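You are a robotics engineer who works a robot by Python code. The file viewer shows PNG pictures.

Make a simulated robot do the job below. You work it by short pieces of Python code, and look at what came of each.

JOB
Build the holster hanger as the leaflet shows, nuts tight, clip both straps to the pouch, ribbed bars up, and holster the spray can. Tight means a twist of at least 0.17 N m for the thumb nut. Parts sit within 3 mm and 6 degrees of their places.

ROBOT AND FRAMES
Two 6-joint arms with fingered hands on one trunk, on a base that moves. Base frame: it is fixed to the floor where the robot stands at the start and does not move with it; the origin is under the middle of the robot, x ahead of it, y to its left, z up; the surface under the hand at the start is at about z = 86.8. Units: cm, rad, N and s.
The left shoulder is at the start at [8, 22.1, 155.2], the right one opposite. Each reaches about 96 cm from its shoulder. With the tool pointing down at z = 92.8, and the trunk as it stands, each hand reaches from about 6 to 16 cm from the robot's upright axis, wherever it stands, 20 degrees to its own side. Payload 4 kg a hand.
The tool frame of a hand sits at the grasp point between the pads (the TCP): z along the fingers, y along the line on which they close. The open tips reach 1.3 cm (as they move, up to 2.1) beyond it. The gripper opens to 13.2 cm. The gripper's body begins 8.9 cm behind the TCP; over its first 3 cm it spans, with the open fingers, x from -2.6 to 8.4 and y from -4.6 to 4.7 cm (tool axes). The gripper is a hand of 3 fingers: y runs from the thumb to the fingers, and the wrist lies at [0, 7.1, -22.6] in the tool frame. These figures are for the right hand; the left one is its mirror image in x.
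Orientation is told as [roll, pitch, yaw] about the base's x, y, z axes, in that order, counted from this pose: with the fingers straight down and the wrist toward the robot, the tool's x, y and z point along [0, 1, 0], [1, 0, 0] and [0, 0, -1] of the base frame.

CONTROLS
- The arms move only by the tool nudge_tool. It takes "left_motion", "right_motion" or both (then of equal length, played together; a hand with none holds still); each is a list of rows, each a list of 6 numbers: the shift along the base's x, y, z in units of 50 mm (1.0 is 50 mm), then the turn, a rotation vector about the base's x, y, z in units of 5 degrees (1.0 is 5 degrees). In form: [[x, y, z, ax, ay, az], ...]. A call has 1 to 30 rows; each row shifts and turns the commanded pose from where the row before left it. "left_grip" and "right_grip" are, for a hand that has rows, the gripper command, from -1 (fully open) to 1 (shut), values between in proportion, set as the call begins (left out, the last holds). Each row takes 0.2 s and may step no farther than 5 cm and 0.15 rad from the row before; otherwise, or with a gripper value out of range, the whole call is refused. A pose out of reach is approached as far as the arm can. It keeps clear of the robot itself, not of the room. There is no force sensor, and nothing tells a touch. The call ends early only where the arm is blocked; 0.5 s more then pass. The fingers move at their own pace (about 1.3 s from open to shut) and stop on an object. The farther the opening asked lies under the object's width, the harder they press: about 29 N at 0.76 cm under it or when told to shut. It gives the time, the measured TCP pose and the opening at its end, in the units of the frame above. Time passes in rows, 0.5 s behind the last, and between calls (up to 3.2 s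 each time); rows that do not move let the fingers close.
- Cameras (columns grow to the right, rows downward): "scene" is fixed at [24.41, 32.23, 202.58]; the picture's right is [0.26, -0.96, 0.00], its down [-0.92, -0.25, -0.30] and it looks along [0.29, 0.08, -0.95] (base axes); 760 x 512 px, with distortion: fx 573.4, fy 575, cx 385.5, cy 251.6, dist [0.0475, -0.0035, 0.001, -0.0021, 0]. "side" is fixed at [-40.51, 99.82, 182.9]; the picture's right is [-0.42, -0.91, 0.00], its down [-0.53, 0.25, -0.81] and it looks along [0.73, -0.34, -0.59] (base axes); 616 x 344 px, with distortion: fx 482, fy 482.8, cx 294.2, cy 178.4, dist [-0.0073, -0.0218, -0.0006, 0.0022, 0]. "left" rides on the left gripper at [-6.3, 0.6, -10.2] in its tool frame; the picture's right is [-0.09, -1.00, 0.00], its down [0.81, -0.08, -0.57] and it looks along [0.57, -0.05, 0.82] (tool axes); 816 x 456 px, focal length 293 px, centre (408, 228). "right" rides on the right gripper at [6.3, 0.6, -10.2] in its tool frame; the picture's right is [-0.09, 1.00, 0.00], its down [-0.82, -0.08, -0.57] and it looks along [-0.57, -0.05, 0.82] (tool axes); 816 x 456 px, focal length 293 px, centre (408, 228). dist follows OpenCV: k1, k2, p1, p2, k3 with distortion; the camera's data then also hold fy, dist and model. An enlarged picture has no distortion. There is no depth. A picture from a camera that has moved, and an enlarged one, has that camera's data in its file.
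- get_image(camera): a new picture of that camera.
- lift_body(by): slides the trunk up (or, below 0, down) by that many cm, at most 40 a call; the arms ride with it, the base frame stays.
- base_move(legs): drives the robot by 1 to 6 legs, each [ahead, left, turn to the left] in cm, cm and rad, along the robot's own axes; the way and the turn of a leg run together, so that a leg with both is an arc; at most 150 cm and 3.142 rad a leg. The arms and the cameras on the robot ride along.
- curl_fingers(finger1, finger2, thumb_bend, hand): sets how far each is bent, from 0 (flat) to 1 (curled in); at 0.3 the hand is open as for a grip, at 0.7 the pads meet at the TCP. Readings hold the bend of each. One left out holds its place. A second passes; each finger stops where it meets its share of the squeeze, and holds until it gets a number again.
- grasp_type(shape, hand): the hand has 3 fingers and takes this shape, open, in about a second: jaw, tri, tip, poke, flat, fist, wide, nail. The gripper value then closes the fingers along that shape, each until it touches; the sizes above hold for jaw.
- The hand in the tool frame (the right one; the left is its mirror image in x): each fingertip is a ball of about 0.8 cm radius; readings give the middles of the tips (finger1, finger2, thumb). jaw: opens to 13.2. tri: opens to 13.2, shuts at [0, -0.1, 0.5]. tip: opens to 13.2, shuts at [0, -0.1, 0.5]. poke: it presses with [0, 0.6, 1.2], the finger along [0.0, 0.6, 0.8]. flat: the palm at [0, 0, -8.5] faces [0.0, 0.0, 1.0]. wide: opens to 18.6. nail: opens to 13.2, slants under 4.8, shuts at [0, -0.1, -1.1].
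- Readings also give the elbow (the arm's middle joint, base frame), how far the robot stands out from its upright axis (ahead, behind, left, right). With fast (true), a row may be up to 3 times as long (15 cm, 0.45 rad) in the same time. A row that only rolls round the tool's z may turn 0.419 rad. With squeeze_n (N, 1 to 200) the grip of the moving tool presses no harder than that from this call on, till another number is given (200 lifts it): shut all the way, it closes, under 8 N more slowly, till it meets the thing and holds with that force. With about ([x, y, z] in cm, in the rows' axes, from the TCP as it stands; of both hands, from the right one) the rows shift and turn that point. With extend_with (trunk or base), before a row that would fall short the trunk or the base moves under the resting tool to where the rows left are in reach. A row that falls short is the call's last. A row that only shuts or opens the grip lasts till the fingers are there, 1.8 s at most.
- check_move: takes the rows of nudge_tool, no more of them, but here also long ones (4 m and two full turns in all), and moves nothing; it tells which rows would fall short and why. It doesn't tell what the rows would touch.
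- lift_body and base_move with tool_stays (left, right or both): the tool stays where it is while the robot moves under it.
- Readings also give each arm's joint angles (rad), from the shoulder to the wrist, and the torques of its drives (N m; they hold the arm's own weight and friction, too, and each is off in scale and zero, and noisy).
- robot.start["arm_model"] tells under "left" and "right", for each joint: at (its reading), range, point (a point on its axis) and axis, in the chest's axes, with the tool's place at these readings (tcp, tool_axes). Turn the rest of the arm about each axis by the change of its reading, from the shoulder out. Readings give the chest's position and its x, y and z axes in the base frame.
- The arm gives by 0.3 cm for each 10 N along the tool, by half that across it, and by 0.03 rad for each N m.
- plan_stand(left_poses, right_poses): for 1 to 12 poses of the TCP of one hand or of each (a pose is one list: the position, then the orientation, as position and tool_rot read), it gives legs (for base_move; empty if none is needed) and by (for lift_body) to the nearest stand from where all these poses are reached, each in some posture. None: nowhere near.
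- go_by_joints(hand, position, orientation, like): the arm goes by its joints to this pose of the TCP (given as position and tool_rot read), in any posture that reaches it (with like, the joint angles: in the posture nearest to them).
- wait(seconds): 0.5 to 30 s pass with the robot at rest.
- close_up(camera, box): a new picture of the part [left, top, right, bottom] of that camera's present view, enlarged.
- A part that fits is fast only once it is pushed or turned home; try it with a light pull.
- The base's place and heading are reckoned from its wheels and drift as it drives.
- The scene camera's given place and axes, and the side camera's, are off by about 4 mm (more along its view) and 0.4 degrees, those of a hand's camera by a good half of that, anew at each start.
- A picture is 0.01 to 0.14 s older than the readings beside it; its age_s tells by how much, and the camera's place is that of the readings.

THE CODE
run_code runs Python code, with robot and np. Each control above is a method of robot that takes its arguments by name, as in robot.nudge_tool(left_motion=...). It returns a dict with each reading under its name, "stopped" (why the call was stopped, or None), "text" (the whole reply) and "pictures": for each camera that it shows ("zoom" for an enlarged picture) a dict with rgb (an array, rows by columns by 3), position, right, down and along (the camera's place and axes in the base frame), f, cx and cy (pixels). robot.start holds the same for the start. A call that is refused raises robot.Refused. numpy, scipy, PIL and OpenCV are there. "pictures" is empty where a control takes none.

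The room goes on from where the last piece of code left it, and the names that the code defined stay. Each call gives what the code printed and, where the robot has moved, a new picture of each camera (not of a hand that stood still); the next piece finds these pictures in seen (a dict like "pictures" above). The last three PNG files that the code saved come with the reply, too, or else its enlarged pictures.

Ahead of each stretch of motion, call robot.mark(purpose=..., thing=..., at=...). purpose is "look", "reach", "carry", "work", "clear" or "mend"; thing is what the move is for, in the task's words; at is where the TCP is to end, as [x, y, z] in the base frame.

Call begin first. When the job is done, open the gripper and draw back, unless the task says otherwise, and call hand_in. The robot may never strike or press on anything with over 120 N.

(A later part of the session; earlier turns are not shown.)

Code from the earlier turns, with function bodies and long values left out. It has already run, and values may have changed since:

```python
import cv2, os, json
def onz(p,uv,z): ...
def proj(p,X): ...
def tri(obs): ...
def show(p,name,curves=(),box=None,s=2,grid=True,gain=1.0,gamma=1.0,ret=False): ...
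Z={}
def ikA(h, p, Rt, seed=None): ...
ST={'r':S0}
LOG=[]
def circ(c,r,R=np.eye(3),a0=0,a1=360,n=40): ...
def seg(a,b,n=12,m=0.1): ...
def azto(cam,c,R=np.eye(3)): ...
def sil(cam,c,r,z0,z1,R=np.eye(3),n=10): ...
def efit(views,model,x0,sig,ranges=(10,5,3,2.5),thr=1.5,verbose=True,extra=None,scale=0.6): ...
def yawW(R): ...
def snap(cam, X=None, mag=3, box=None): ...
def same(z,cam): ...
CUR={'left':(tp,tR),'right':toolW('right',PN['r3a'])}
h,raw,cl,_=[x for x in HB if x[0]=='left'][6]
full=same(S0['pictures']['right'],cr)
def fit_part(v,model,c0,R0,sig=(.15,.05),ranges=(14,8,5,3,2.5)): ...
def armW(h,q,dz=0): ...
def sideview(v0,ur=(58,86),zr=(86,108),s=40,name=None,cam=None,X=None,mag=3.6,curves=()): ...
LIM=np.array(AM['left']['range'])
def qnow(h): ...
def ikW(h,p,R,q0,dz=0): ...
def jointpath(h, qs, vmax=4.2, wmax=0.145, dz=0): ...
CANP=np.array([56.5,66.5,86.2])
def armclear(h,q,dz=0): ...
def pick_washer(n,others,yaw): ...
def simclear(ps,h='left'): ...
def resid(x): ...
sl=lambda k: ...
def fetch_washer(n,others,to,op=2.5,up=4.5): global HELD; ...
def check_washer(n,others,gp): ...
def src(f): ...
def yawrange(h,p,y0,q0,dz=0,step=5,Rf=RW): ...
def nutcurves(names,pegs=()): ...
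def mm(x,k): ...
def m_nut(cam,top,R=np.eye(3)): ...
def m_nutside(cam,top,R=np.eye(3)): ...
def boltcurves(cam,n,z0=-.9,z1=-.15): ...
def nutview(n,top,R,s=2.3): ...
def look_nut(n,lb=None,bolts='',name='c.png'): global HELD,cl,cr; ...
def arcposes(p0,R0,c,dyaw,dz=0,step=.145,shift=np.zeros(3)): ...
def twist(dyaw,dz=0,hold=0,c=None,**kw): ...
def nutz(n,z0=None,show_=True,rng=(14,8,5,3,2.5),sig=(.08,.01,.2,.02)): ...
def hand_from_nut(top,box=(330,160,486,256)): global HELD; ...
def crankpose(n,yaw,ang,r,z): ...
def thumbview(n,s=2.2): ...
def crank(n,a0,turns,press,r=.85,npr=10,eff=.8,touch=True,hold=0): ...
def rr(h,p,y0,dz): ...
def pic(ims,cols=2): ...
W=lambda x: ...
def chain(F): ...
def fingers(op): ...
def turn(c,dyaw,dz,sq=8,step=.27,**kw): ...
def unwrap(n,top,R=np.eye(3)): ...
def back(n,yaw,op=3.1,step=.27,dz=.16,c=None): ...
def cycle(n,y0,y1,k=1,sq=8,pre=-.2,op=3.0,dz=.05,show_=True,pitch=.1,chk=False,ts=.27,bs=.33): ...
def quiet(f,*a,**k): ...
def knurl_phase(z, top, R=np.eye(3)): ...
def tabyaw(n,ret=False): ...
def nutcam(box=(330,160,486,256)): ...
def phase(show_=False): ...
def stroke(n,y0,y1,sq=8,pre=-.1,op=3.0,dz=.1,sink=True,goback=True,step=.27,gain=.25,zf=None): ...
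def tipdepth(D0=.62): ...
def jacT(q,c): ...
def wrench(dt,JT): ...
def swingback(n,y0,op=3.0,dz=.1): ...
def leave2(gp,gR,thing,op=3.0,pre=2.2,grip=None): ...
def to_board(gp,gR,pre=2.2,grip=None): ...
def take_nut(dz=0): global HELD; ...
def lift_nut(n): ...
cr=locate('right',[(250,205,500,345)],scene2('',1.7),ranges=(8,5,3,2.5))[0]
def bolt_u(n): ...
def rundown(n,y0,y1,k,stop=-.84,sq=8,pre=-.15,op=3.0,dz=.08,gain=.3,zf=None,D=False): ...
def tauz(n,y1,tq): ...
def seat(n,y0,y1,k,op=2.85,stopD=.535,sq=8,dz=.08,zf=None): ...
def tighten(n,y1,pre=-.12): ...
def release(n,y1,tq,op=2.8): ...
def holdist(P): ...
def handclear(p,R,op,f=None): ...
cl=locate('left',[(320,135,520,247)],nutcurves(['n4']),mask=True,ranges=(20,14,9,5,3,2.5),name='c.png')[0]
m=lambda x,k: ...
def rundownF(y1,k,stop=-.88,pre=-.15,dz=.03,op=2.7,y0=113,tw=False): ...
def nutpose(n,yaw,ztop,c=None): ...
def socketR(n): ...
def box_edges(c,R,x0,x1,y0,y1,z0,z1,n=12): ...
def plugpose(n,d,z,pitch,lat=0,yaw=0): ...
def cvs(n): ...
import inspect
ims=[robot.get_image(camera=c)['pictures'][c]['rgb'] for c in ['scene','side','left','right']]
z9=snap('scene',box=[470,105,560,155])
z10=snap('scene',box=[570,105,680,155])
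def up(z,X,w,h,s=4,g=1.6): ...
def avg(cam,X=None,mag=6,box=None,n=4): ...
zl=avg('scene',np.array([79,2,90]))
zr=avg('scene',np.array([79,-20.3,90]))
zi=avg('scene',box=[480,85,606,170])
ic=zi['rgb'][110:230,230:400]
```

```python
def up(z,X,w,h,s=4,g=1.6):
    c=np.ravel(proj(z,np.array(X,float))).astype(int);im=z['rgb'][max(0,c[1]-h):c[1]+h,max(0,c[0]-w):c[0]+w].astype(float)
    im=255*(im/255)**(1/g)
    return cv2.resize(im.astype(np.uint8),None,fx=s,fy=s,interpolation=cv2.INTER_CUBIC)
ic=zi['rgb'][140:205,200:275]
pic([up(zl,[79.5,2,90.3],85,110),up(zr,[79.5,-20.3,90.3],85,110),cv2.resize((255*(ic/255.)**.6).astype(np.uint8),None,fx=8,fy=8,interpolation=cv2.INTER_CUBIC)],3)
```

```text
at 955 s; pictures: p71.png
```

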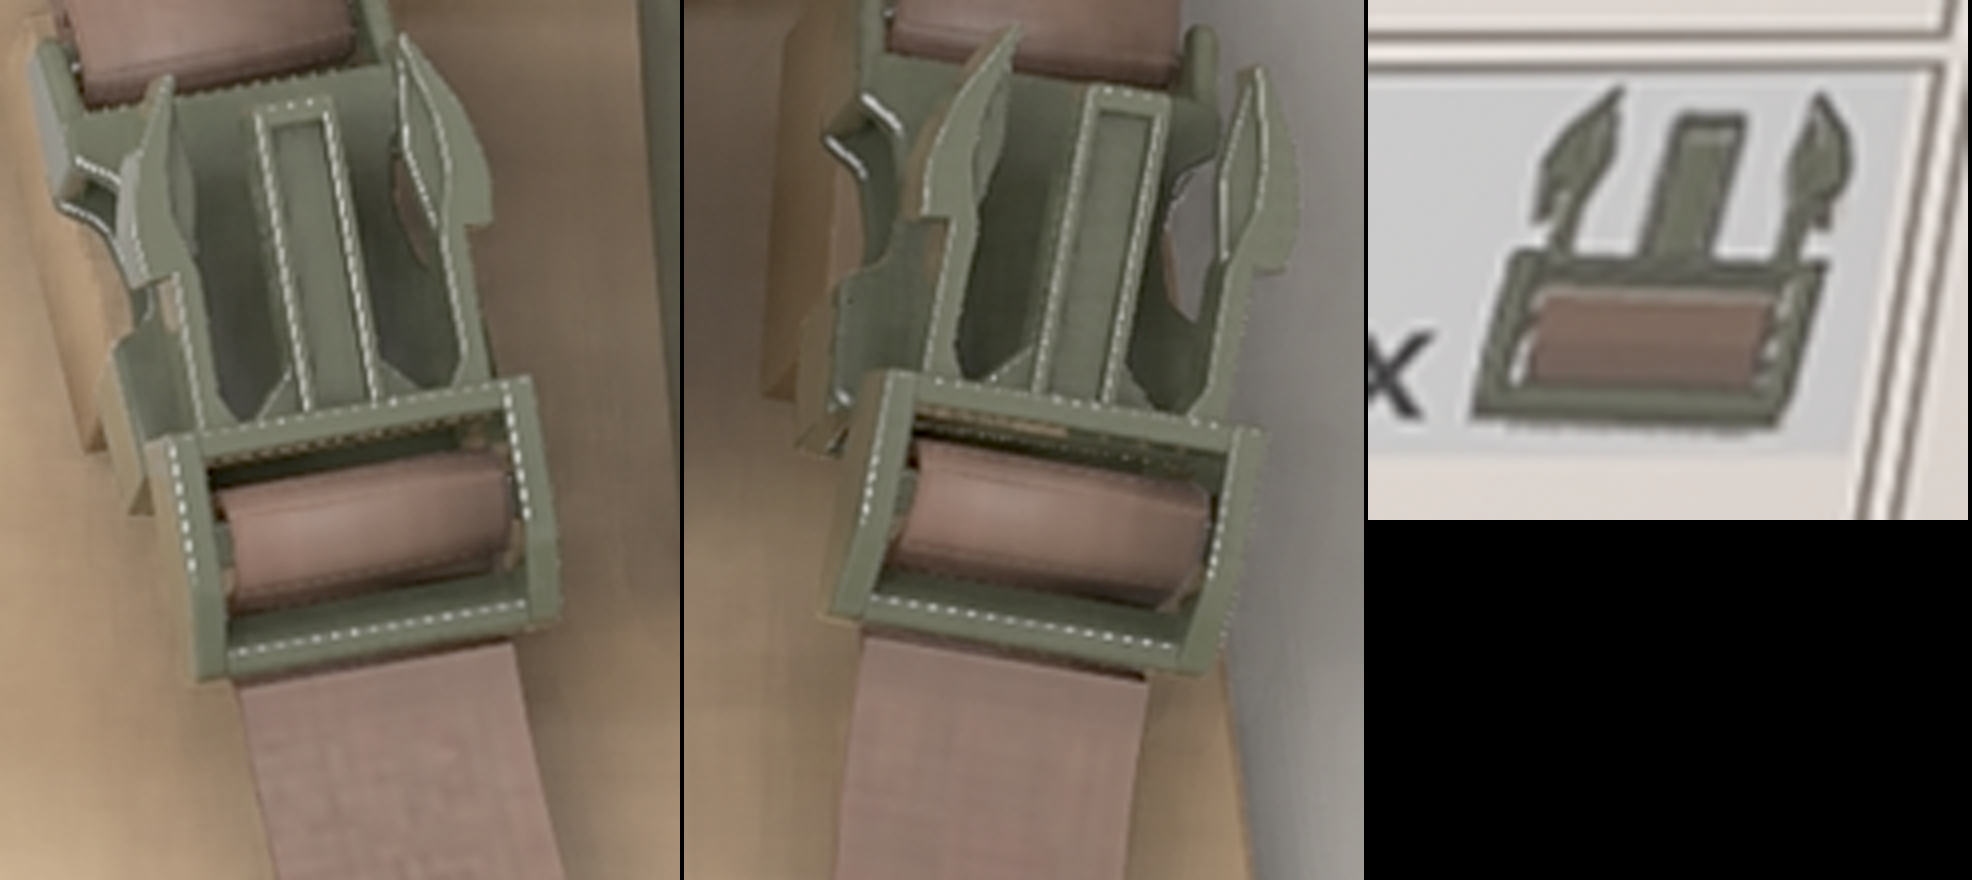

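```python
print(ST['r']['text'][:3000])
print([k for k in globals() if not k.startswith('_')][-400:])
```

```text
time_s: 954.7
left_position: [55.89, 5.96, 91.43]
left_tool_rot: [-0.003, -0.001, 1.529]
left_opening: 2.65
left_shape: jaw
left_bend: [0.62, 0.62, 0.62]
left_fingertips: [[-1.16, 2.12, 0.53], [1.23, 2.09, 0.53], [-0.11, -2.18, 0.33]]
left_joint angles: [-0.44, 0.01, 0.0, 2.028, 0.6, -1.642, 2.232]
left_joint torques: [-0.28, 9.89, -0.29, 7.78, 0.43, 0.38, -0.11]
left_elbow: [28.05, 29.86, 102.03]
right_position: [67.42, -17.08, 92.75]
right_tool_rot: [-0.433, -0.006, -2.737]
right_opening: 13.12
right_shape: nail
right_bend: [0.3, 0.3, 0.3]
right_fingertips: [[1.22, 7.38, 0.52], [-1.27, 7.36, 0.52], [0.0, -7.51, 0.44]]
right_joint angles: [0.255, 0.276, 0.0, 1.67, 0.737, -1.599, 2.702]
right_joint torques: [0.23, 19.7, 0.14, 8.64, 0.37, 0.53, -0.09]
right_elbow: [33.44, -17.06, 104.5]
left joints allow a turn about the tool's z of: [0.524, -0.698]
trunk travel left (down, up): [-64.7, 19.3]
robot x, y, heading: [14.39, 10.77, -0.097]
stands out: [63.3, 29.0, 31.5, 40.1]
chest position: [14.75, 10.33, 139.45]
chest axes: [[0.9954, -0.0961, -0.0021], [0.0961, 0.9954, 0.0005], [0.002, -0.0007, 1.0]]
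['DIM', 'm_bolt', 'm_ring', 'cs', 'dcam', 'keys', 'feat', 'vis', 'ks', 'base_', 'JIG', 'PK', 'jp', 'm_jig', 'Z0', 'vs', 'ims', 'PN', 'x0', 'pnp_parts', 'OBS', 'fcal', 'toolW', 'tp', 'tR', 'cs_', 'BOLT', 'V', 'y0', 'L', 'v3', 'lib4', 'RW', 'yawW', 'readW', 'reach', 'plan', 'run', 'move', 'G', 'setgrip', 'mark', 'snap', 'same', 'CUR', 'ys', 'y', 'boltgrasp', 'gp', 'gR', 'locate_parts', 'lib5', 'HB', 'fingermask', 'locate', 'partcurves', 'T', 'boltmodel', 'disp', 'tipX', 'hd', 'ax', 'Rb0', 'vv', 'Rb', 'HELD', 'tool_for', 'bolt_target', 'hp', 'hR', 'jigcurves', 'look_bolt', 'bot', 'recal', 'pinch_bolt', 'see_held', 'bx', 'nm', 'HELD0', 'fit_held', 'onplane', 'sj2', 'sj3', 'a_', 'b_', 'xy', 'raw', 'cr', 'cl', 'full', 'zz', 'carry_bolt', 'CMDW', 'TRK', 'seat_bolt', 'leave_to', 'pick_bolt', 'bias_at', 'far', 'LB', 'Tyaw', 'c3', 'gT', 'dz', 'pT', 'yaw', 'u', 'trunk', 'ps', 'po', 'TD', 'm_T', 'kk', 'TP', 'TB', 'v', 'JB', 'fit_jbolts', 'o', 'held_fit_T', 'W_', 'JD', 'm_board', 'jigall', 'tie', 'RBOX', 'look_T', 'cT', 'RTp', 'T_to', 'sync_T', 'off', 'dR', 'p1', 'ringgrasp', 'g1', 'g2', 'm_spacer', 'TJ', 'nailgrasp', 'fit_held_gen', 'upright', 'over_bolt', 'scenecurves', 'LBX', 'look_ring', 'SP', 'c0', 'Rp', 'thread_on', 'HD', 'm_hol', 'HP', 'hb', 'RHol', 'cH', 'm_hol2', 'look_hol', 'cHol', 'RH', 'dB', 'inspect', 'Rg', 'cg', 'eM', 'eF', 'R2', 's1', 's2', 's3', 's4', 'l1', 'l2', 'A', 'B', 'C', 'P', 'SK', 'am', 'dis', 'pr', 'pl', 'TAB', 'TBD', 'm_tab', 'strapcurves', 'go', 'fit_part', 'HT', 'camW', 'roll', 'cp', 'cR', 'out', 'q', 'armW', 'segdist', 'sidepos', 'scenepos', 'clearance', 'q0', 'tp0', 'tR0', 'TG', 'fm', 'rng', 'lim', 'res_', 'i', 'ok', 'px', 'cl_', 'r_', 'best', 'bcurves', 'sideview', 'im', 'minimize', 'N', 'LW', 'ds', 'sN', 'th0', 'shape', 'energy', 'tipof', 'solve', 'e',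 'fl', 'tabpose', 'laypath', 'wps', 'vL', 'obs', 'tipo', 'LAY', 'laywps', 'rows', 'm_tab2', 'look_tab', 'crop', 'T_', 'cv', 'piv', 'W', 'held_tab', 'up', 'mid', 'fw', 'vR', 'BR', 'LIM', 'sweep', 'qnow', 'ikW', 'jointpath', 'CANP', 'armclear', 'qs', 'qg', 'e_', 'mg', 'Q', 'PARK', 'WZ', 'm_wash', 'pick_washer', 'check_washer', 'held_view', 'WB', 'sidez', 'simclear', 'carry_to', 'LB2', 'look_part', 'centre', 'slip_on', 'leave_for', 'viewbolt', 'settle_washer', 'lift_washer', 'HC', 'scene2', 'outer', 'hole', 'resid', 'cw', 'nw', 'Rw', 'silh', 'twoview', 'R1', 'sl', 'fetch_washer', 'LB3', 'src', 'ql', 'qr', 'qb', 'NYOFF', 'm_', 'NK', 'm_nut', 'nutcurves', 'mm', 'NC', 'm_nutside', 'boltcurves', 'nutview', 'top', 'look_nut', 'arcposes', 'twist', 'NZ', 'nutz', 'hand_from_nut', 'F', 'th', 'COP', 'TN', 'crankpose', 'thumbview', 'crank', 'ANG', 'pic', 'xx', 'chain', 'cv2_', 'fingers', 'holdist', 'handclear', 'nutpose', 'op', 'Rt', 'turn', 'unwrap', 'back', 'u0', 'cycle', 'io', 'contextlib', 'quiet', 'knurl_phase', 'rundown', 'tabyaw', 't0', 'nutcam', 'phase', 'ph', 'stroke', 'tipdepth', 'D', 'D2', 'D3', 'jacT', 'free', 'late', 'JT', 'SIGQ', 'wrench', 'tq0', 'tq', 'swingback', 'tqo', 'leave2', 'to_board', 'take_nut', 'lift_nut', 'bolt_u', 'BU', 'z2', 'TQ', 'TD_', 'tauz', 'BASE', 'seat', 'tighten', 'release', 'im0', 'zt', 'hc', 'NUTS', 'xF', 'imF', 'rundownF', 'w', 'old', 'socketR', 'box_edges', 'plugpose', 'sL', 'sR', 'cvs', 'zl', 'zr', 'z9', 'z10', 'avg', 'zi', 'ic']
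at 955 s; pictures: none, as the robot has not moved
```

```python
zc=avg('scene',np.array([56.5,66.5,93]),6,n=2);zd=avg('side',np.array([56.5,66.5,93]),6,n=2)
print(LIM, CANP)
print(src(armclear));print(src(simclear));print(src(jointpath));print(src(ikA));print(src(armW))
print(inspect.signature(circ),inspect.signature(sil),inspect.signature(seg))
pic([zc['rgb'],zd['rgb']],2)
```

```text
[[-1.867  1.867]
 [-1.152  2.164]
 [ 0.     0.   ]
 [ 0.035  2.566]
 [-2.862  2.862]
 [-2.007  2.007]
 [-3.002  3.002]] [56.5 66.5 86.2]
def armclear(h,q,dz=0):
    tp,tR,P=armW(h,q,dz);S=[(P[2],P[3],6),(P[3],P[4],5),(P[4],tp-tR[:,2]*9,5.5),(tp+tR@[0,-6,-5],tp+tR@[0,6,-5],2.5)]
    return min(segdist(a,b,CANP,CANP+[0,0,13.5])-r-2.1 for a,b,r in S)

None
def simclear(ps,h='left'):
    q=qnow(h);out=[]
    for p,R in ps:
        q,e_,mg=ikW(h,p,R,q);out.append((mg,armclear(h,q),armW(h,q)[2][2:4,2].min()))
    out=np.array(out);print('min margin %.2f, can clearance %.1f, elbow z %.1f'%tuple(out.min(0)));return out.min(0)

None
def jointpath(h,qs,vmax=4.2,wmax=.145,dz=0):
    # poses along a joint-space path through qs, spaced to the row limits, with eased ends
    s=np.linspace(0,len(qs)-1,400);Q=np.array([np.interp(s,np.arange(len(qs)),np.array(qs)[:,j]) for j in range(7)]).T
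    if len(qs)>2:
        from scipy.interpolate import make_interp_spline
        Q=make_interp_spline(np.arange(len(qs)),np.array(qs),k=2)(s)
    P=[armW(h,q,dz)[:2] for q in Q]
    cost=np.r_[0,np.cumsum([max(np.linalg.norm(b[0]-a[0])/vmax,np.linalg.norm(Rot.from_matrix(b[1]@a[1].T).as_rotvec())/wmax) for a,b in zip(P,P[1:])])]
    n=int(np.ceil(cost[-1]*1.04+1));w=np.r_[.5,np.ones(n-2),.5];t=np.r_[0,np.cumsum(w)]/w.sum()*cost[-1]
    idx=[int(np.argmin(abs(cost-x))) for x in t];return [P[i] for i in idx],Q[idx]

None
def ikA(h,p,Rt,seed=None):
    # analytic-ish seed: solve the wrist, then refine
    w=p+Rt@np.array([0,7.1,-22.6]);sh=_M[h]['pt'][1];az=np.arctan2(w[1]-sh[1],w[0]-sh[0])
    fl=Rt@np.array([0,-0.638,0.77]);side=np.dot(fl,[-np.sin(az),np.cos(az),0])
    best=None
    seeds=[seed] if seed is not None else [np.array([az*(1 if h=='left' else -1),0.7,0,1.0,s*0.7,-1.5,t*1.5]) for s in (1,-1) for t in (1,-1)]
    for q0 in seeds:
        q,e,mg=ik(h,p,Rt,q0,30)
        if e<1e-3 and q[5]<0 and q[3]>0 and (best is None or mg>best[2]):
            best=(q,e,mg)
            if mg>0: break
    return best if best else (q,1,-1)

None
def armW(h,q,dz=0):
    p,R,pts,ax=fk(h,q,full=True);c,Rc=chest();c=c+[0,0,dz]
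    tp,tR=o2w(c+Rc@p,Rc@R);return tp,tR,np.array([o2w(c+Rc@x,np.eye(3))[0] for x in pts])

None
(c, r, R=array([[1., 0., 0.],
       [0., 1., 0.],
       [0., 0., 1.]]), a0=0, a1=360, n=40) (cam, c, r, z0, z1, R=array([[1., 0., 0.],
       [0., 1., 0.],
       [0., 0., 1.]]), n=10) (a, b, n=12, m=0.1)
at 955 s; pictures: p72.png
```

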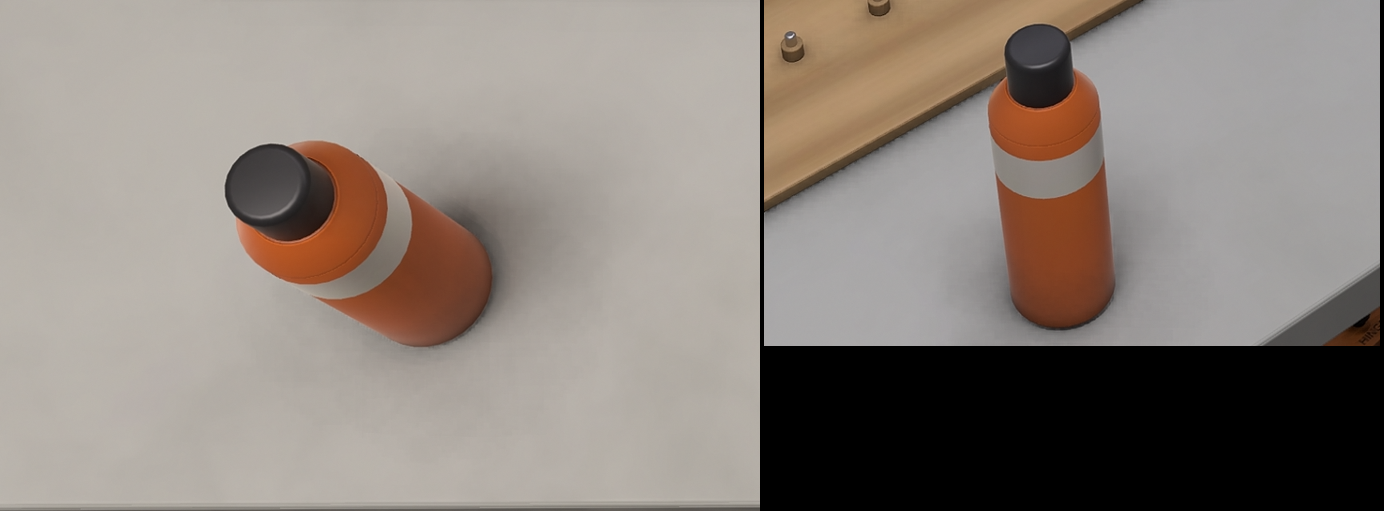

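```python
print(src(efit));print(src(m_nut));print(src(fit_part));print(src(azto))
try:
    print(tri([(zc,(267,184)),(zd,(1038-764,45))]))
except Exception as e: print(e)
print(onz(zc,(424,279),86.2),onz(zd,(1063-764,288),86.2))
```

```text
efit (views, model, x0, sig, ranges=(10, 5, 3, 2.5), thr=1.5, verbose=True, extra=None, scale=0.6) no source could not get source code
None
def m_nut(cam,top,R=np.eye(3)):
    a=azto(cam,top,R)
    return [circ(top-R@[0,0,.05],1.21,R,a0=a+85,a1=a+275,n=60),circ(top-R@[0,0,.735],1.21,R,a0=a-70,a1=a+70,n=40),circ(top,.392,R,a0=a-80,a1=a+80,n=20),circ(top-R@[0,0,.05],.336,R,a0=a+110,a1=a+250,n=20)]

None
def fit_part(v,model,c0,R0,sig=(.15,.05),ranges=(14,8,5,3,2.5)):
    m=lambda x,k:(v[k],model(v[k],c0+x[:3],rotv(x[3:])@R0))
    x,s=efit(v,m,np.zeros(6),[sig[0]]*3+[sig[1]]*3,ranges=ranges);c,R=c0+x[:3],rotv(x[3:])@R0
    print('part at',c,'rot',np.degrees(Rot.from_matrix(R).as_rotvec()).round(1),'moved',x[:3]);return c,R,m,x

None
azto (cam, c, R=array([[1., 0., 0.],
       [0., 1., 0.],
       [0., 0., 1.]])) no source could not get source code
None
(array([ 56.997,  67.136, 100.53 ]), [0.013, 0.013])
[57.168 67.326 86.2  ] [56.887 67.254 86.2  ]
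at 955 s; pictures: none, as the robot has not moved
```

```python
CD=dict(r=2.1,b0=7.9,b1=10.0,sh=10.8,nk=12.3,H=14.35,rc=1.2)
def m_can(cam,c,R=np.eye(3),D=None):
    D=D or CD;a=azto(cam,c+R@[0,0,8],R);Zc=lambda h:c+R@[0,0,h]
    return list(sil(cam,c,D['r'],1,D['b1'],R,n=30))+[circ(Zc(D['b0']),D['r'],R,a-70,a+70,24),circ(Zc(D['b1']),D['r'],R,a-70,a+70,24)]+list(sil(cam,c,D['rc'],D['nk']+.5,D['H']-.3,R,n=8))+[circ(Zc(D['H']-.1),D['rc']-.03,R,a+110,a+250,20),circ(Zc(D['nk']),D['rc']+.02,R,a-70,a+70,16),circ(Zc(.15),D['r']-.03,R,a-60,a+60,16)]
vv=[zc,zd];keysC=['r','b0','b1','nk','H','rc']
def mm_(x,k):
    D=dict(CD);D.update({n:CD[n]+x[2+i] for i,n in enumerate(keysC)});return vv[k],m_can(vv[k],np.array([57.03+x[0],67.25+x[1],86.2]),np.eye(3),D)
x,s=efit(vv,mm_,np.zeros(8),[.3]*8,ranges=(12,8,5,3,2.5));print(x,s)
pic([show(vv[k],None,mm_(x,k)[1],s=2,grid=False,ret=True,box=b) for k,b in enumerate([(200,100,520,380),(180,0,400,340)])],2)
```

```text
fit ['152/176 med 0.31', '159/176 med 0.20']
[-0.024 -0.073  0.094  0.039  0.159 -0.092 -0.02   0.08 ] [0.002 0.002 0.002 0.009 0.009 0.011 0.01  0.004]
at 955 s; pictures: p73.png
```

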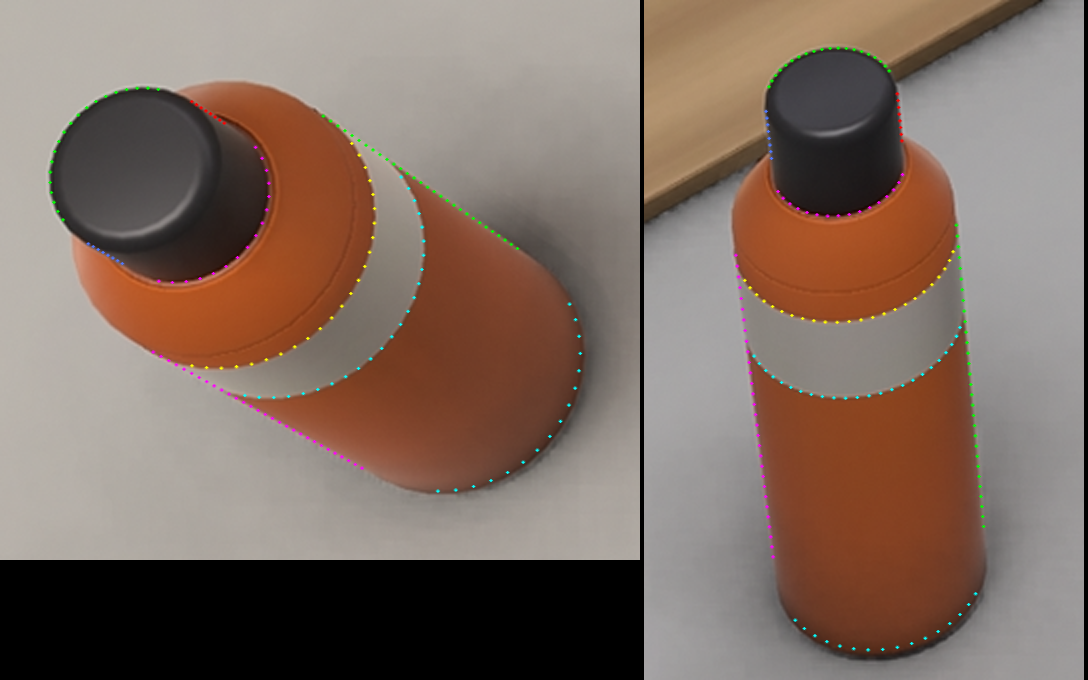

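```python
CD.update(r=2.195,b0=7.94,b1=10.16,nk=12.21,H=14.33,rc=1.28);CANP=np.array([57.0,67.18,86.2])
def cangrip(c,e_can,e_r,al,sx,h=10.0):
    a=np.radians(al);z=-np.cos(a)*e_r-np.sin(a)*e_can;x=sx*(np.cos(a)*e_can-np.sin(a)*e_r);y=np.cross(z,x)
    return c+h*e_can-.45*z,np.c_[x,y,z]
def at_hol(vb,al,be,sx,h=10.):
    b=np.radians(be);return cangrip(np.array([61,vb,90.75]),np.array([0,-1.,0]),np.array([-np.sin(b),0,np.cos(b)]),al,sx,h)
def at_can(ps,al,sx,h=10.):
    a=np.radians(ps);return cangrip(CANP,np.array([0,0,1.]),np.array([np.cos(a),np.sin(a),0]),al,sx,h)
def allik(h,p,R,dz=0,sh=np.zeros(3)):
    out=[]
    for q0 in [np.array([a,.3,0,1.6,b,c,d]) for a in(0,) for b in(-1.5,0,1.5) for c in(-1.2,1.2) for d in(-2,0,2)]:
        q,e,mg=ikW(h,p-sh,R,q0,dz)
        if e<1e-3 and mg>0.05 and not any(abs(q-k[1]).max()<.05 for k in out): out.append((mg,q))
    return out
import time;t0_=time.time()
np.set_printoptions(precision=2,suppress=True,linewidth=200)
print(qnow('left'))
for sx in(-1,1):
  for al in(0,20,40):
    for be in (0,25):
      s=allik('left',*at_hol(-13.6,al,be,sx));print('hol cam',{-1:'up',1:'down'}[sx],al,be,[(round(m,2),q) for m,q in s])
print(time.time()-t0_)
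```

```text
[-0.44  0.01  0.    2.03  0.6  -1.64  2.23]
hol cam up 0 0 []
hol cam up 0 25 []
hol cam up 20 0 []
hol cam up 20 25 []
hol cam up 40 0 []
hol cam up 40 25 []
hol cam down 0 0 [(np.float64(0.46), array([-0.77,  0.42,  0.  ,  1.47, -0.62, -1.55, -2.1 ])), (np.float64(0.34), array([-0.77,  0.42,  0.  ,  1.47,  2.52,  1.55,  1.04]))]
hol cam down 0 25 [(np.float64(0.58), array([-0.93,  0.31,  0.  ,  1.48, -1.08, -1.43, -1.88])), (np.float64(0.58), array([-0.93,  0.31,  0.  ,  1.48,  2.06,  1.43,  1.26]))]
hol cam down 20 0 [(np.float64(0.33), array([-0.82,  0.63,  0.  ,  1.07, -0.77, -1.68, -2.17])), (np.float64(0.33), array([-0.82,  0.63,  0.  ,  1.07,  2.37,  1.68,  0.97]))]
hol cam down 20 25 [(np.float64(0.37), array([-0.96,  0.55,  0.  ,  1.08, -1.18, -1.64, -1.94])), (np.float64(0.37), array([-0.96,  0.55,  0.  ,  1.08,  1.96,  1.64,  1.2 ]))]
hol cam down 40 0 []
hol cam down 40 25 []
3.8087031841278076
at 955 s; pictures: none, as the robot has not moved
```

```python
for al in(10,20,30):
  for ps_ in range(0,360,30):
      s=allik('left',*at_can(ps_,al,1))
      if s: print('can down',al,ps_,[(round(float(m),2),q) for m,q in s])
```

```text
can down 10 120 [(0.05, array([ 1.82,  0.77,  0.  ,  0.46, -1.77,  1.73, -0.48])), (0.05, array([ 1.82,  0.77,  0.  ,  0.46,  1.37, -1.73,  2.66]))]
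can down 10 210 [(0.26, array([ 1.61, -0.29,  0.  ,  1.9 ,  0.04, -0.18, -1.73]))]
can down 10 240 [(0.68, array([ 1.16, -0.27,  0.  ,  1.88, -1.38, -0.98, -0.26])), (0.12, array([ 1.16, -0.27,  0.  ,  1.88,  1.77,  0.98,  2.88]))]
can down 10 270 [(0.29, array([ 0.94, -0.  ,  0.  ,  1.63, -1.44, -1.71, -0.15]))]
can down 20 120 [(0.06, array([ 1.81,  0.64,  0.  ,  0.82, -1.86,  1.71, -0.39])), (0.06, array([ 1.81,  0.64,  0.  ,  0.82,  1.28, -1.71,  2.76]))]
can down 20 210 [(0.28, array([ 1.58, -0.27,  0.  ,  2.  , -0.09, -0.43, -1.71]))]
can down 20 240 [(0.59, array([ 1.17, -0.24,  0.  ,  1.97, -1.16, -1.06, -0.59])), (0.45, array([ 1.17, -0.24,  0.  ,  1.97,  1.98,  1.06,  2.55]))]
can down 20 270 [(0.26, array([ 0.96,  0.01,  0.  ,  1.72, -1.33, -1.75, -0.36])), (0.22, array([0.96, 0.01, 0.  , 1.72, 1.81, 1.75, 2.78]))]
can down 30 120 [(0.08, array([ 1.79,  0.56,  0.  ,  1.05, -1.96,  1.7 , -0.36])), (0.08, array([ 1.79,  0.56,  0.  ,  1.05,  1.18, -1.7 ,  2.78]))]
can down 30 180 [(0.06, array([ 1.8 , -0.03,  0.  ,  1.88,  0.78, -0.93, -2.75])), (0.06, array([ 1.8 , -0.03,  0.  ,  1.88, -2.36,  0.93,  0.39]))]
can down 30 210 [(0.32, array([ 1.55, -0.22,  0.  ,  2.07, -0.17, -0.68, -1.75]))]
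can down 30 240 [(0.53, array([ 1.19, -0.18,  0.  ,  2.03, -1.  , -1.19, -0.86])), (0.53, array([ 1.19, -0.18,  0.  ,  2.03,  2.15,  1.19,  2.28]))]
can down 30 270 [(0.21, array([ 1.  ,  0.05,  0.  ,  1.79, -1.22, -1.8 , -0.56])), (0.21, array([1.  , 0.05, 0.  , 1.79, 1.92, 1.8 , 2.59]))]
at 955 s; pictures: none, as the robot has not moved
```

View /workdir/runs/start0/a.png

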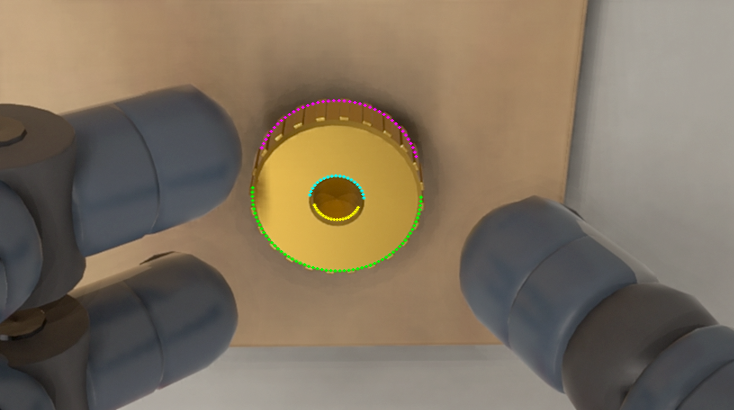

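```python
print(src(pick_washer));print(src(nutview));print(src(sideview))
z=same(snap('right',np.array([55.5,-9.3,93]),6),cr) if False else None
print(type(cr),cr.keys())
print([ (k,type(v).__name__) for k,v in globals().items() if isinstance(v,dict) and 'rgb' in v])
print(Z.keys() if 'Z' in globals() else '')
```

```text
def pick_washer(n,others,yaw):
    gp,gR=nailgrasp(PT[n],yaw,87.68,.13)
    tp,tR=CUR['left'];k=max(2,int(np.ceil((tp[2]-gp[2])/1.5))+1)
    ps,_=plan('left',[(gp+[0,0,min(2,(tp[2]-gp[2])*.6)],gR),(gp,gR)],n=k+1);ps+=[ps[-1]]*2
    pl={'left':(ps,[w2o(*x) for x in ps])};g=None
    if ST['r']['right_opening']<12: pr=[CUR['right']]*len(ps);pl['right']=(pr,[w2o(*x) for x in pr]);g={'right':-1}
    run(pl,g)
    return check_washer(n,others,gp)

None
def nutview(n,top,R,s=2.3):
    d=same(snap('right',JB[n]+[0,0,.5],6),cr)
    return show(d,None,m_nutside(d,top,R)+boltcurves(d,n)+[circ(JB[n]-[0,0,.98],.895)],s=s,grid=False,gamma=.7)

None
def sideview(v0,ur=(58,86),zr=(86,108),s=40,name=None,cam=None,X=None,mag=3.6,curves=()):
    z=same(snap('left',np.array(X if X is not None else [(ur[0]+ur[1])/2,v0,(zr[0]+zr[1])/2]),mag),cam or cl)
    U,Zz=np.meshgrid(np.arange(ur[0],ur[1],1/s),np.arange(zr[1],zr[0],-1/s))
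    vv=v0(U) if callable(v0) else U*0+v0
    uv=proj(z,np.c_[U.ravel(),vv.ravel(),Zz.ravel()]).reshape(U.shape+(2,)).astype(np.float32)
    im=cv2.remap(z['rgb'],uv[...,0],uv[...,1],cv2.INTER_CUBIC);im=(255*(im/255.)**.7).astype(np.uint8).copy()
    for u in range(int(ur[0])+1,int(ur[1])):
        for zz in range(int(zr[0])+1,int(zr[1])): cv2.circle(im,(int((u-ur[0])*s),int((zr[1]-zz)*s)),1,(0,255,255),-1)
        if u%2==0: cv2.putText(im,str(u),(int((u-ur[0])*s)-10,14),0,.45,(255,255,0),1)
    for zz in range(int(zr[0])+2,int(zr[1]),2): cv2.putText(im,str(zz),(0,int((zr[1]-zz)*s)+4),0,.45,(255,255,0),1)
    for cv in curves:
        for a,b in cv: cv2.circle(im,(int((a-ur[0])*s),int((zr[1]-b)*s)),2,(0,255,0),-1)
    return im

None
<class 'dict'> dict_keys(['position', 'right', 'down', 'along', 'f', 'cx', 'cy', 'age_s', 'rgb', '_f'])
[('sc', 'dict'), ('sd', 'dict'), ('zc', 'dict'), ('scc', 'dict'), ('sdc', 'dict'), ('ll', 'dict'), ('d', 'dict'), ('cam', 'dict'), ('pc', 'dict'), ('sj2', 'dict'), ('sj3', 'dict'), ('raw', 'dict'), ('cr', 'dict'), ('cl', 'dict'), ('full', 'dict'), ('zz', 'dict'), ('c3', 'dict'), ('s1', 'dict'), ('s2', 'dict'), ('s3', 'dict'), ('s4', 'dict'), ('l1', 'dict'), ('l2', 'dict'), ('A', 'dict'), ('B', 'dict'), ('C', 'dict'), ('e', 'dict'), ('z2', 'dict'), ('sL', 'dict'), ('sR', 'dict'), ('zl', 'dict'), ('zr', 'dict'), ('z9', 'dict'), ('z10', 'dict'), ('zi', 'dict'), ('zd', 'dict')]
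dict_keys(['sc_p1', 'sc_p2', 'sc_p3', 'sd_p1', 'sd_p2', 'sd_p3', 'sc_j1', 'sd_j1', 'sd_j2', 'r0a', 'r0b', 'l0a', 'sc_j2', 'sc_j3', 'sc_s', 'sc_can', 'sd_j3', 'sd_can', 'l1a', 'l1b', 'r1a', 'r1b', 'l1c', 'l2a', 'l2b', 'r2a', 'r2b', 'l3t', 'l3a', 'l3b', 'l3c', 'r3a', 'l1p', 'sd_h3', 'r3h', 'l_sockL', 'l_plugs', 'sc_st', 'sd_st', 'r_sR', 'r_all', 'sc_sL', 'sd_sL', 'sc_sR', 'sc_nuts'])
at 955 s; pictures: none, as the robot has not moved
```

```python
g=lambda z,gm=.65:(255*(z['rgb']/255.)**gm).astype(np.uint8)
pic([g(Z['l_sockL']),g(Z['l_plugs']),g(Z['r_sR']),g(cl),g(full),g(raw)],2)
```

```text
at 955 s; pictures: p74.png
```

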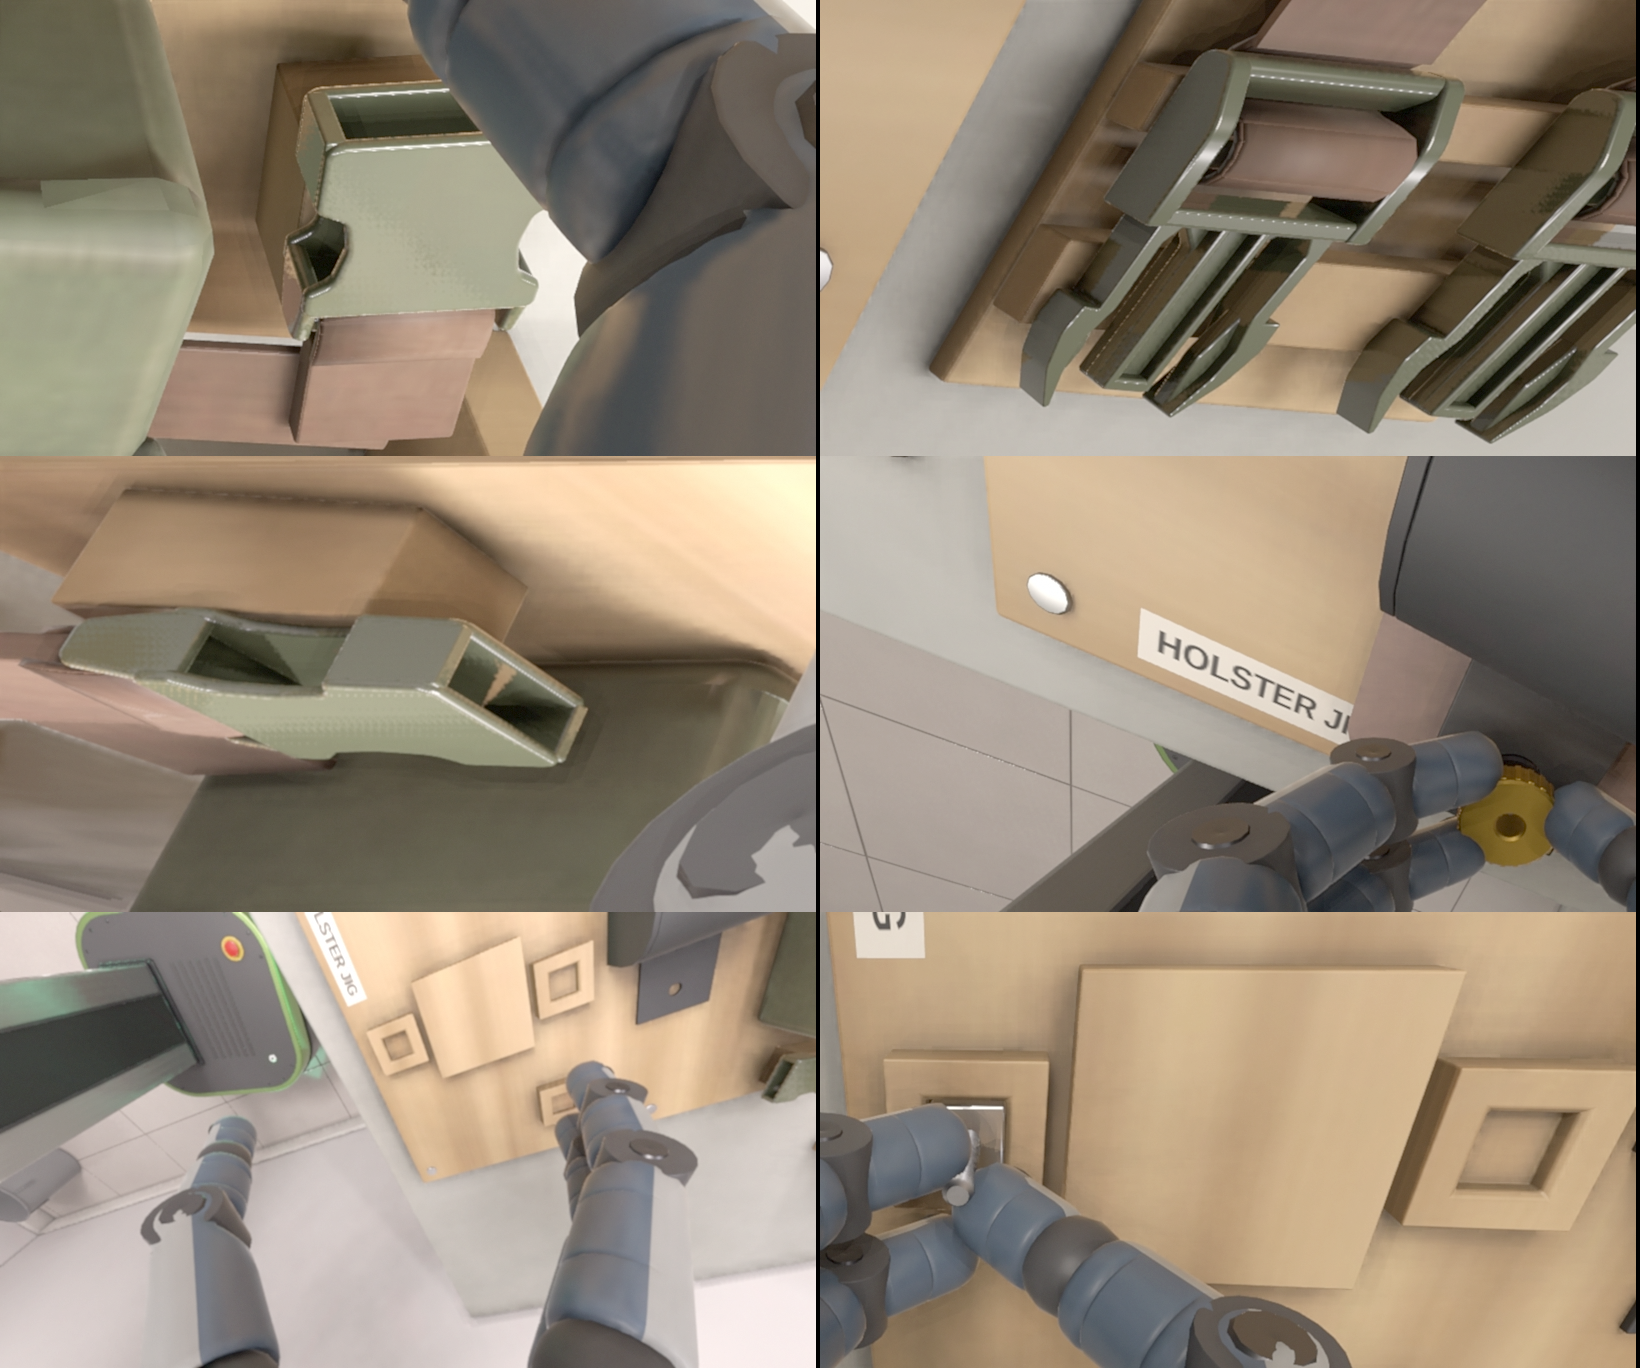

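```python
import linecache
ks_=[k for k in linecache.cache if str(k).startswith('code')];print(len(ks_),ks_[:3],ks_[-3:])
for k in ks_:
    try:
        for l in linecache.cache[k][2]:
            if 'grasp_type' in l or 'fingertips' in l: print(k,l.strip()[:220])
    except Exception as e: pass
```

```text
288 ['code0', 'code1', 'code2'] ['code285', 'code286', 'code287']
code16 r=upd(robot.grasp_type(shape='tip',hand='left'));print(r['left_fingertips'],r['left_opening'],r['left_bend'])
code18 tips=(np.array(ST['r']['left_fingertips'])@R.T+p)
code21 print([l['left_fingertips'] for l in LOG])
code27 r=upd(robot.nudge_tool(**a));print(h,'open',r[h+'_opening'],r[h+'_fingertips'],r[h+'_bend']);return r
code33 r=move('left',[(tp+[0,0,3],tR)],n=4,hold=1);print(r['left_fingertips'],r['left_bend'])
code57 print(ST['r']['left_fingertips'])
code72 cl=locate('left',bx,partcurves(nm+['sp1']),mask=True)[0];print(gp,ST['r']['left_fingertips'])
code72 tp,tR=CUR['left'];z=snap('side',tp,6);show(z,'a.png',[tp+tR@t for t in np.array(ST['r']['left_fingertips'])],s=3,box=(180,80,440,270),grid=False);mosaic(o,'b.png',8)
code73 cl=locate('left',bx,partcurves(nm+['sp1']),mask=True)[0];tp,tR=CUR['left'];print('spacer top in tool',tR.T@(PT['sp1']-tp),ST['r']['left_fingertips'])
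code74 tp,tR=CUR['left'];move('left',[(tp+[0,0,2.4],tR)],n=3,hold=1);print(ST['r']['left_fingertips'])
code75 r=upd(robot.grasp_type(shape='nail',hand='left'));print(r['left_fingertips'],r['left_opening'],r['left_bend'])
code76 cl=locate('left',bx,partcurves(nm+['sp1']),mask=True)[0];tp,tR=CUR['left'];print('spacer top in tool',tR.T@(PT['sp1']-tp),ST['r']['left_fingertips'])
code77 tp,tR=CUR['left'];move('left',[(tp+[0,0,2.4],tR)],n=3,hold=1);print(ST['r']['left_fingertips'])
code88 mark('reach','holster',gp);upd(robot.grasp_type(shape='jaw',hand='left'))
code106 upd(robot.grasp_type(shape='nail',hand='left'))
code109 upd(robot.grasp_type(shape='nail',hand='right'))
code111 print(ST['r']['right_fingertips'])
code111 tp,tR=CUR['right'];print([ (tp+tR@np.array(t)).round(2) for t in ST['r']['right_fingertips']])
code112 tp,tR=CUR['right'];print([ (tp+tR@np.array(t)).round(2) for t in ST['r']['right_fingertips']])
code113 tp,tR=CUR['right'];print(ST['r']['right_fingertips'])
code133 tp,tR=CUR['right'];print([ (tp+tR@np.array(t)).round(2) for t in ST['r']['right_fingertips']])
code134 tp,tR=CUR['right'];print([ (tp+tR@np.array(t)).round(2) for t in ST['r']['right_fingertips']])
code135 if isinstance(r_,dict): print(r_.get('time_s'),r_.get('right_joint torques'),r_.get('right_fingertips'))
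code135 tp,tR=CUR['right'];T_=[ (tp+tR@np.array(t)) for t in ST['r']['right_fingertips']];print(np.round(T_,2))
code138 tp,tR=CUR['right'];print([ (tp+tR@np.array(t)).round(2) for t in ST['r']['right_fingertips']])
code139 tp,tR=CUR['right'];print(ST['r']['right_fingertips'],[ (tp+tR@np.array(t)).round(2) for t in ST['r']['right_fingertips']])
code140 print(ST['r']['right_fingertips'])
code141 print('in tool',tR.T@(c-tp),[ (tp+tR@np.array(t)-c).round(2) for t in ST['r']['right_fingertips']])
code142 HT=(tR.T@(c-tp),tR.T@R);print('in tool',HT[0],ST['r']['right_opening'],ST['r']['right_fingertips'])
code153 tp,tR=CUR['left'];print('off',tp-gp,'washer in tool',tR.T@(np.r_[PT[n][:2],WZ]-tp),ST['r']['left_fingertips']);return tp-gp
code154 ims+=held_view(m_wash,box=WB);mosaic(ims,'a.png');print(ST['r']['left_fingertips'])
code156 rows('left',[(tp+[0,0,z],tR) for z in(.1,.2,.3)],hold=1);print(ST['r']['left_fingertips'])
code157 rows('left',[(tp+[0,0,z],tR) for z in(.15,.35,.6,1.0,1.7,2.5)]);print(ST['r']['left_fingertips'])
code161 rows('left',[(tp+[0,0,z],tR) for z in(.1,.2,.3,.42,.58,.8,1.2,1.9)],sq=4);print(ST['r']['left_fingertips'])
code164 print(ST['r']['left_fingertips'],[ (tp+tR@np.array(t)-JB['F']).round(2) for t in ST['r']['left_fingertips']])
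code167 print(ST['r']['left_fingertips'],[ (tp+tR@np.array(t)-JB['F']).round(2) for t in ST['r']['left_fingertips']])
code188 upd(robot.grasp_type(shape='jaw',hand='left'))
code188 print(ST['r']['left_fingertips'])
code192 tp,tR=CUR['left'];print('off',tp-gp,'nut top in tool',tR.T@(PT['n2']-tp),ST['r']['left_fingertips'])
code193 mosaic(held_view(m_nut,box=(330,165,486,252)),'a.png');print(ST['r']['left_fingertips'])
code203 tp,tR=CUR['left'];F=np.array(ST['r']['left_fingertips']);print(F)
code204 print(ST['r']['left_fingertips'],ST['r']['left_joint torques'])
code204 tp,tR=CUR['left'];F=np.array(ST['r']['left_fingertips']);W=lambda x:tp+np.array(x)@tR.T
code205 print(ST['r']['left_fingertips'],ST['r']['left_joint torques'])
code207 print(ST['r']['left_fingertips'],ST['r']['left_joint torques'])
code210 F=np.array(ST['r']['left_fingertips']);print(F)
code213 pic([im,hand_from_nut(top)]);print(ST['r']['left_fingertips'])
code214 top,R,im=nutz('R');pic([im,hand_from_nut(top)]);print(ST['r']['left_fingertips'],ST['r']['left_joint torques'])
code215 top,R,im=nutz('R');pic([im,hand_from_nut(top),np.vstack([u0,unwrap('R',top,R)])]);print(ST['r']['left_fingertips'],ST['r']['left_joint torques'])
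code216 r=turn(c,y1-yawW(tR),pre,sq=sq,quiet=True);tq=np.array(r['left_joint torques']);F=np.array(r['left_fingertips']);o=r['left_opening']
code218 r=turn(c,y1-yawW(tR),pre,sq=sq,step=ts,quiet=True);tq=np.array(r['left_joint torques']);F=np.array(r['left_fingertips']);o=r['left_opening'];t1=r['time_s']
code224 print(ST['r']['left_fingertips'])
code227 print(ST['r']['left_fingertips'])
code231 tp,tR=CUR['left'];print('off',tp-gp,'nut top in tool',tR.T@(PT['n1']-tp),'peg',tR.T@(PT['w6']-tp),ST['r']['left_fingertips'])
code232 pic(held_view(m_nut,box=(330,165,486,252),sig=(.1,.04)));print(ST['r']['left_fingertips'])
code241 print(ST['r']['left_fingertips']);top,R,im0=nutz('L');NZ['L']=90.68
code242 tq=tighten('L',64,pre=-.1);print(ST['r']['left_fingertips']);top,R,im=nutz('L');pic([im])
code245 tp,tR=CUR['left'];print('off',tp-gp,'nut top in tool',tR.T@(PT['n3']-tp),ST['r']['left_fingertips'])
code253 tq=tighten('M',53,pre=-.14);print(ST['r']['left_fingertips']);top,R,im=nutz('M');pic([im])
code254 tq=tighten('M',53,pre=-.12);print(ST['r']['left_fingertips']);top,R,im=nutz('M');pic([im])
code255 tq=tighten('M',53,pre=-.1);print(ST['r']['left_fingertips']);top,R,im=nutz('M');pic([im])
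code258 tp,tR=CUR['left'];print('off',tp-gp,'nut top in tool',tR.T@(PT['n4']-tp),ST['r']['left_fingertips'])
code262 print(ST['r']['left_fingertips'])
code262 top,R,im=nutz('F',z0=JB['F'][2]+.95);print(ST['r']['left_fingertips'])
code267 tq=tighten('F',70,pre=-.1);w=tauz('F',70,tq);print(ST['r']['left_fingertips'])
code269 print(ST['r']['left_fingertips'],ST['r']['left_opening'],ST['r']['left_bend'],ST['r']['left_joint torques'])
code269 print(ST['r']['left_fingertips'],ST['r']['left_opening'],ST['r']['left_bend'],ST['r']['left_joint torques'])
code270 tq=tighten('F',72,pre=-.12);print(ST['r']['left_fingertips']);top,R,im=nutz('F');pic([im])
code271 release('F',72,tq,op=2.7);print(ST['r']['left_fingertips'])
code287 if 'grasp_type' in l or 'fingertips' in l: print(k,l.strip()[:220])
at 955 s; pictures: none, as the robot has not moved
```

```python
seen_=set()
for l in LOG:
    for h in('left','right'):
        if h+'_fingertips' not in l: continue
        key=(h,l[h+'_shape'],round(l[h+'_opening']*2)/2)
        if key not in seen_ and l[h+'_opening']<9:
            seen_.add(key);print(key,l['time_s'],l[h+'_opening'],l[h+'_fingertips'],l[h+'_bend'])
```

```text
('left', 'tip', 2.5) 7.5 2.66 [[-1.2, 2.12, 0.53], [1.28, 2.07, 0.45], [-0.03, -2.19, 0.42]] [0.62, 0.62, 0.62]
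('left', 'tip', 0.0) 17.0 0.02 [[-1.22, 0.68, 0.58], [1.23, 0.42, 0.34], [0.04, -0.74, 0.27]] [0.7, 0.72, 0.72]
('left', 'tip', 2.0) 26.9 2.15 [[-1.22, 1.89, 0.5], [1.2, 1.77, 0.46], [0.0, -1.95, 0.34]] [0.64, 0.64, 0.63]
('left', 'tip', 8.5) 98.8 8.55 [[-1.18, 4.99, 0.47], [1.25, 5.04, 0.47], [-0.05, -5.38, 0.43]] [0.45, 0.45, 0.43]
('left', 'tip', 0.5) 133.4 0.68 [[-1.16, 0.91, 0.48], [1.29, 1.11, 0.51], [-0.07, -1.07, 0.31]] [0.7, 0.68, 0.68]
('left', 'nail', 3.0) 138.7 2.84 [[-1.19, 2.22, -1.06], [1.22, 2.14, -1.1], [0.0, -2.3, -1.2]] [0.66, 0.67, 0.48]
('left', 'nail', 2.5) 140.4 2.74 [[-1.19, 2.22, -1.06], [1.22, 2.14, -1.1], [0.0, -2.3, -1.2]] [0.66, 0.67, 0.48]
('left', 'nail', 1.0) 142.6 0.98 [[-1.19, 1.12, -1.09], [1.26, 1.04, -1.12], [0.02, -1.54, -1.12]] [0.73, 0.73, 0.52]
('left', 'jaw', 7.5) 177.8 7.57 [[-1.27, 4.5, 0.54], [1.17, 4.66, 0.47], [0.01, -4.68, 0.38]] [0.47, 0.47, 0.47]
('left', 'jaw', 5.0) 181.0 4.85 [[-1.18, 3.24, 0.5], [1.17, 3.2, 0.47], [0.03, -3.2, 0.47]] [0.55, 0.55, 0.55]
('left', 'jaw', 6.0) 192.6 6.18 [[-1.17, 3.9, 0.5], [1.21, 3.91, 0.44], [0.01, -4.03, 0.42]] [0.51, 0.51, 0.51]
('right', 'nail', 3.5) 201.3 3.61 [[1.25, 2.58, -1.04], [-1.1, 2.62, -1.06], [0.03, -2.74, -1.27]] [0.64, 0.64, 0.48]
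('right', 'nail', 2.0) 204.8 1.77 [[1.14, 1.41, -1.1], [-1.2, 1.47, -1.09], [0.05, -1.76, -1.33]] [0.72, 0.72, 0.48]
('right', 'nail', 1.5) 206.2 1.4 [[1.12, 1.34, -1.06], [-1.17, 1.15, -1.26], [0.03, -1.58, -1.33]] [0.72, 0.73, 0.51]
('right', 'nail', 1.0) 226.4 1.01 [[1.21, 1.15, -1.23], [-1.22, 1.04, -1.18], [-0.07, -1.31, -1.3]] [0.74, 0.74, 0.53]
('right', 'nail', 0.0) 236.2 0.0 [[1.21, 0.51, -1.08], [-1.23, 0.45, -1.12], [-0.04, -0.82, -1.22]] [0.76, 0.76, 0.59]
('left', 'nail', 0.0) 270.9 0.03 [[-1.19, 0.57, -1.13], [1.2, 0.62, -1.08], [0.01, -0.62, -1.17]] [0.75, 0.75, 0.6]
('left', 'nail', 0.5) 274.1 0.67 [[-1.22, 1.01, -1.05], [1.2, 1.21, -1.1], [0.06, -1.06, -1.32]] [0.74, 0.72, 0.56]
('left', 'nail', 1.5) 308.1 1.44 [[-1.27, 1.5, -1.12], [1.24, 1.5, -1.0], [-0.01, -1.72, -1.2]] [0.71, 0.71, 0.51]
('left', 'jaw', 3.5) 357.9 3.68 [[-1.28, 2.57, 0.51], [1.24, 2.54, 0.45], [0.03, -2.74, 0.45]] [0.59, 0.59, 0.59]
('left', 'jaw', 3.0) 358.8 2.99 [[-1.17, 2.31, 0.6], [1.12, 2.45, 0.64], [0.03, -2.42, 0.43]] [0.61, 0.6, 0.61]
('left', 'jaw', 2.0) 360.0 1.89 [[-1.2, 1.57, 0.51], [1.14, 1.46, 0.58], [-0.02, -1.7, 0.35]] [0.65, 0.66, 0.64]
('left', 'jaw', 1.5) 408.4 1.63 [[-1.16, 1.66, 0.48], [1.22, 1.61, 0.47], [0.02, -1.61, 0.42]] [0.65, 0.65, 0.65]
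('left', 'jaw', 2.5) 540.1 2.74 [[-1.17, 2.17, 0.54], [1.2, 2.21, 0.63], [-0.01, -2.34, 0.39]] [0.62, 0.61, 0.62]
('left', 'jaw', 4.0) 950.9 3.79 [[-1.23, 2.72, 0.49], [1.21, 2.68, 0.52], [-0.04, -2.85, 0.37]] [0.59, 0.59, 0.58]
at 955 s; pictures: none, as the robot has not moved
```

```python
tp,tR=CUR['left']
def thumbcurves(z,tp,tR,op):
    out=[]
    for c,r in fingers(op)[2:]:
        for k in range(3):
            P=tp+tR@c[k];d=P-z['position'];d/=np.linalg.norm(d);a=np.cross(d,[0,0,1.]);a/=np.linalg.norm(a);b=np.cross(d,a)
            t=np.linspace(0,2*np.pi,50)[:,None];out.append(P+r[k]*(np.cos(t)*a+np.sin(t)*b))
    return out
d=same(snap('right',tp+[0,0,2.5],6),cr)
l=same(snap('left',box=[400,150,680,400]),cl)
pic([show(d,None,thumbcurves(d,tp,tR,2.7),s=1.2,grid=False,gamma=.6),show(l,None,thumbcurves(l,tp,tR,2.7),s=1.6,grid=False,gamma=.6)],1)
```

```text
at 955 s; pictures: p75.png
```

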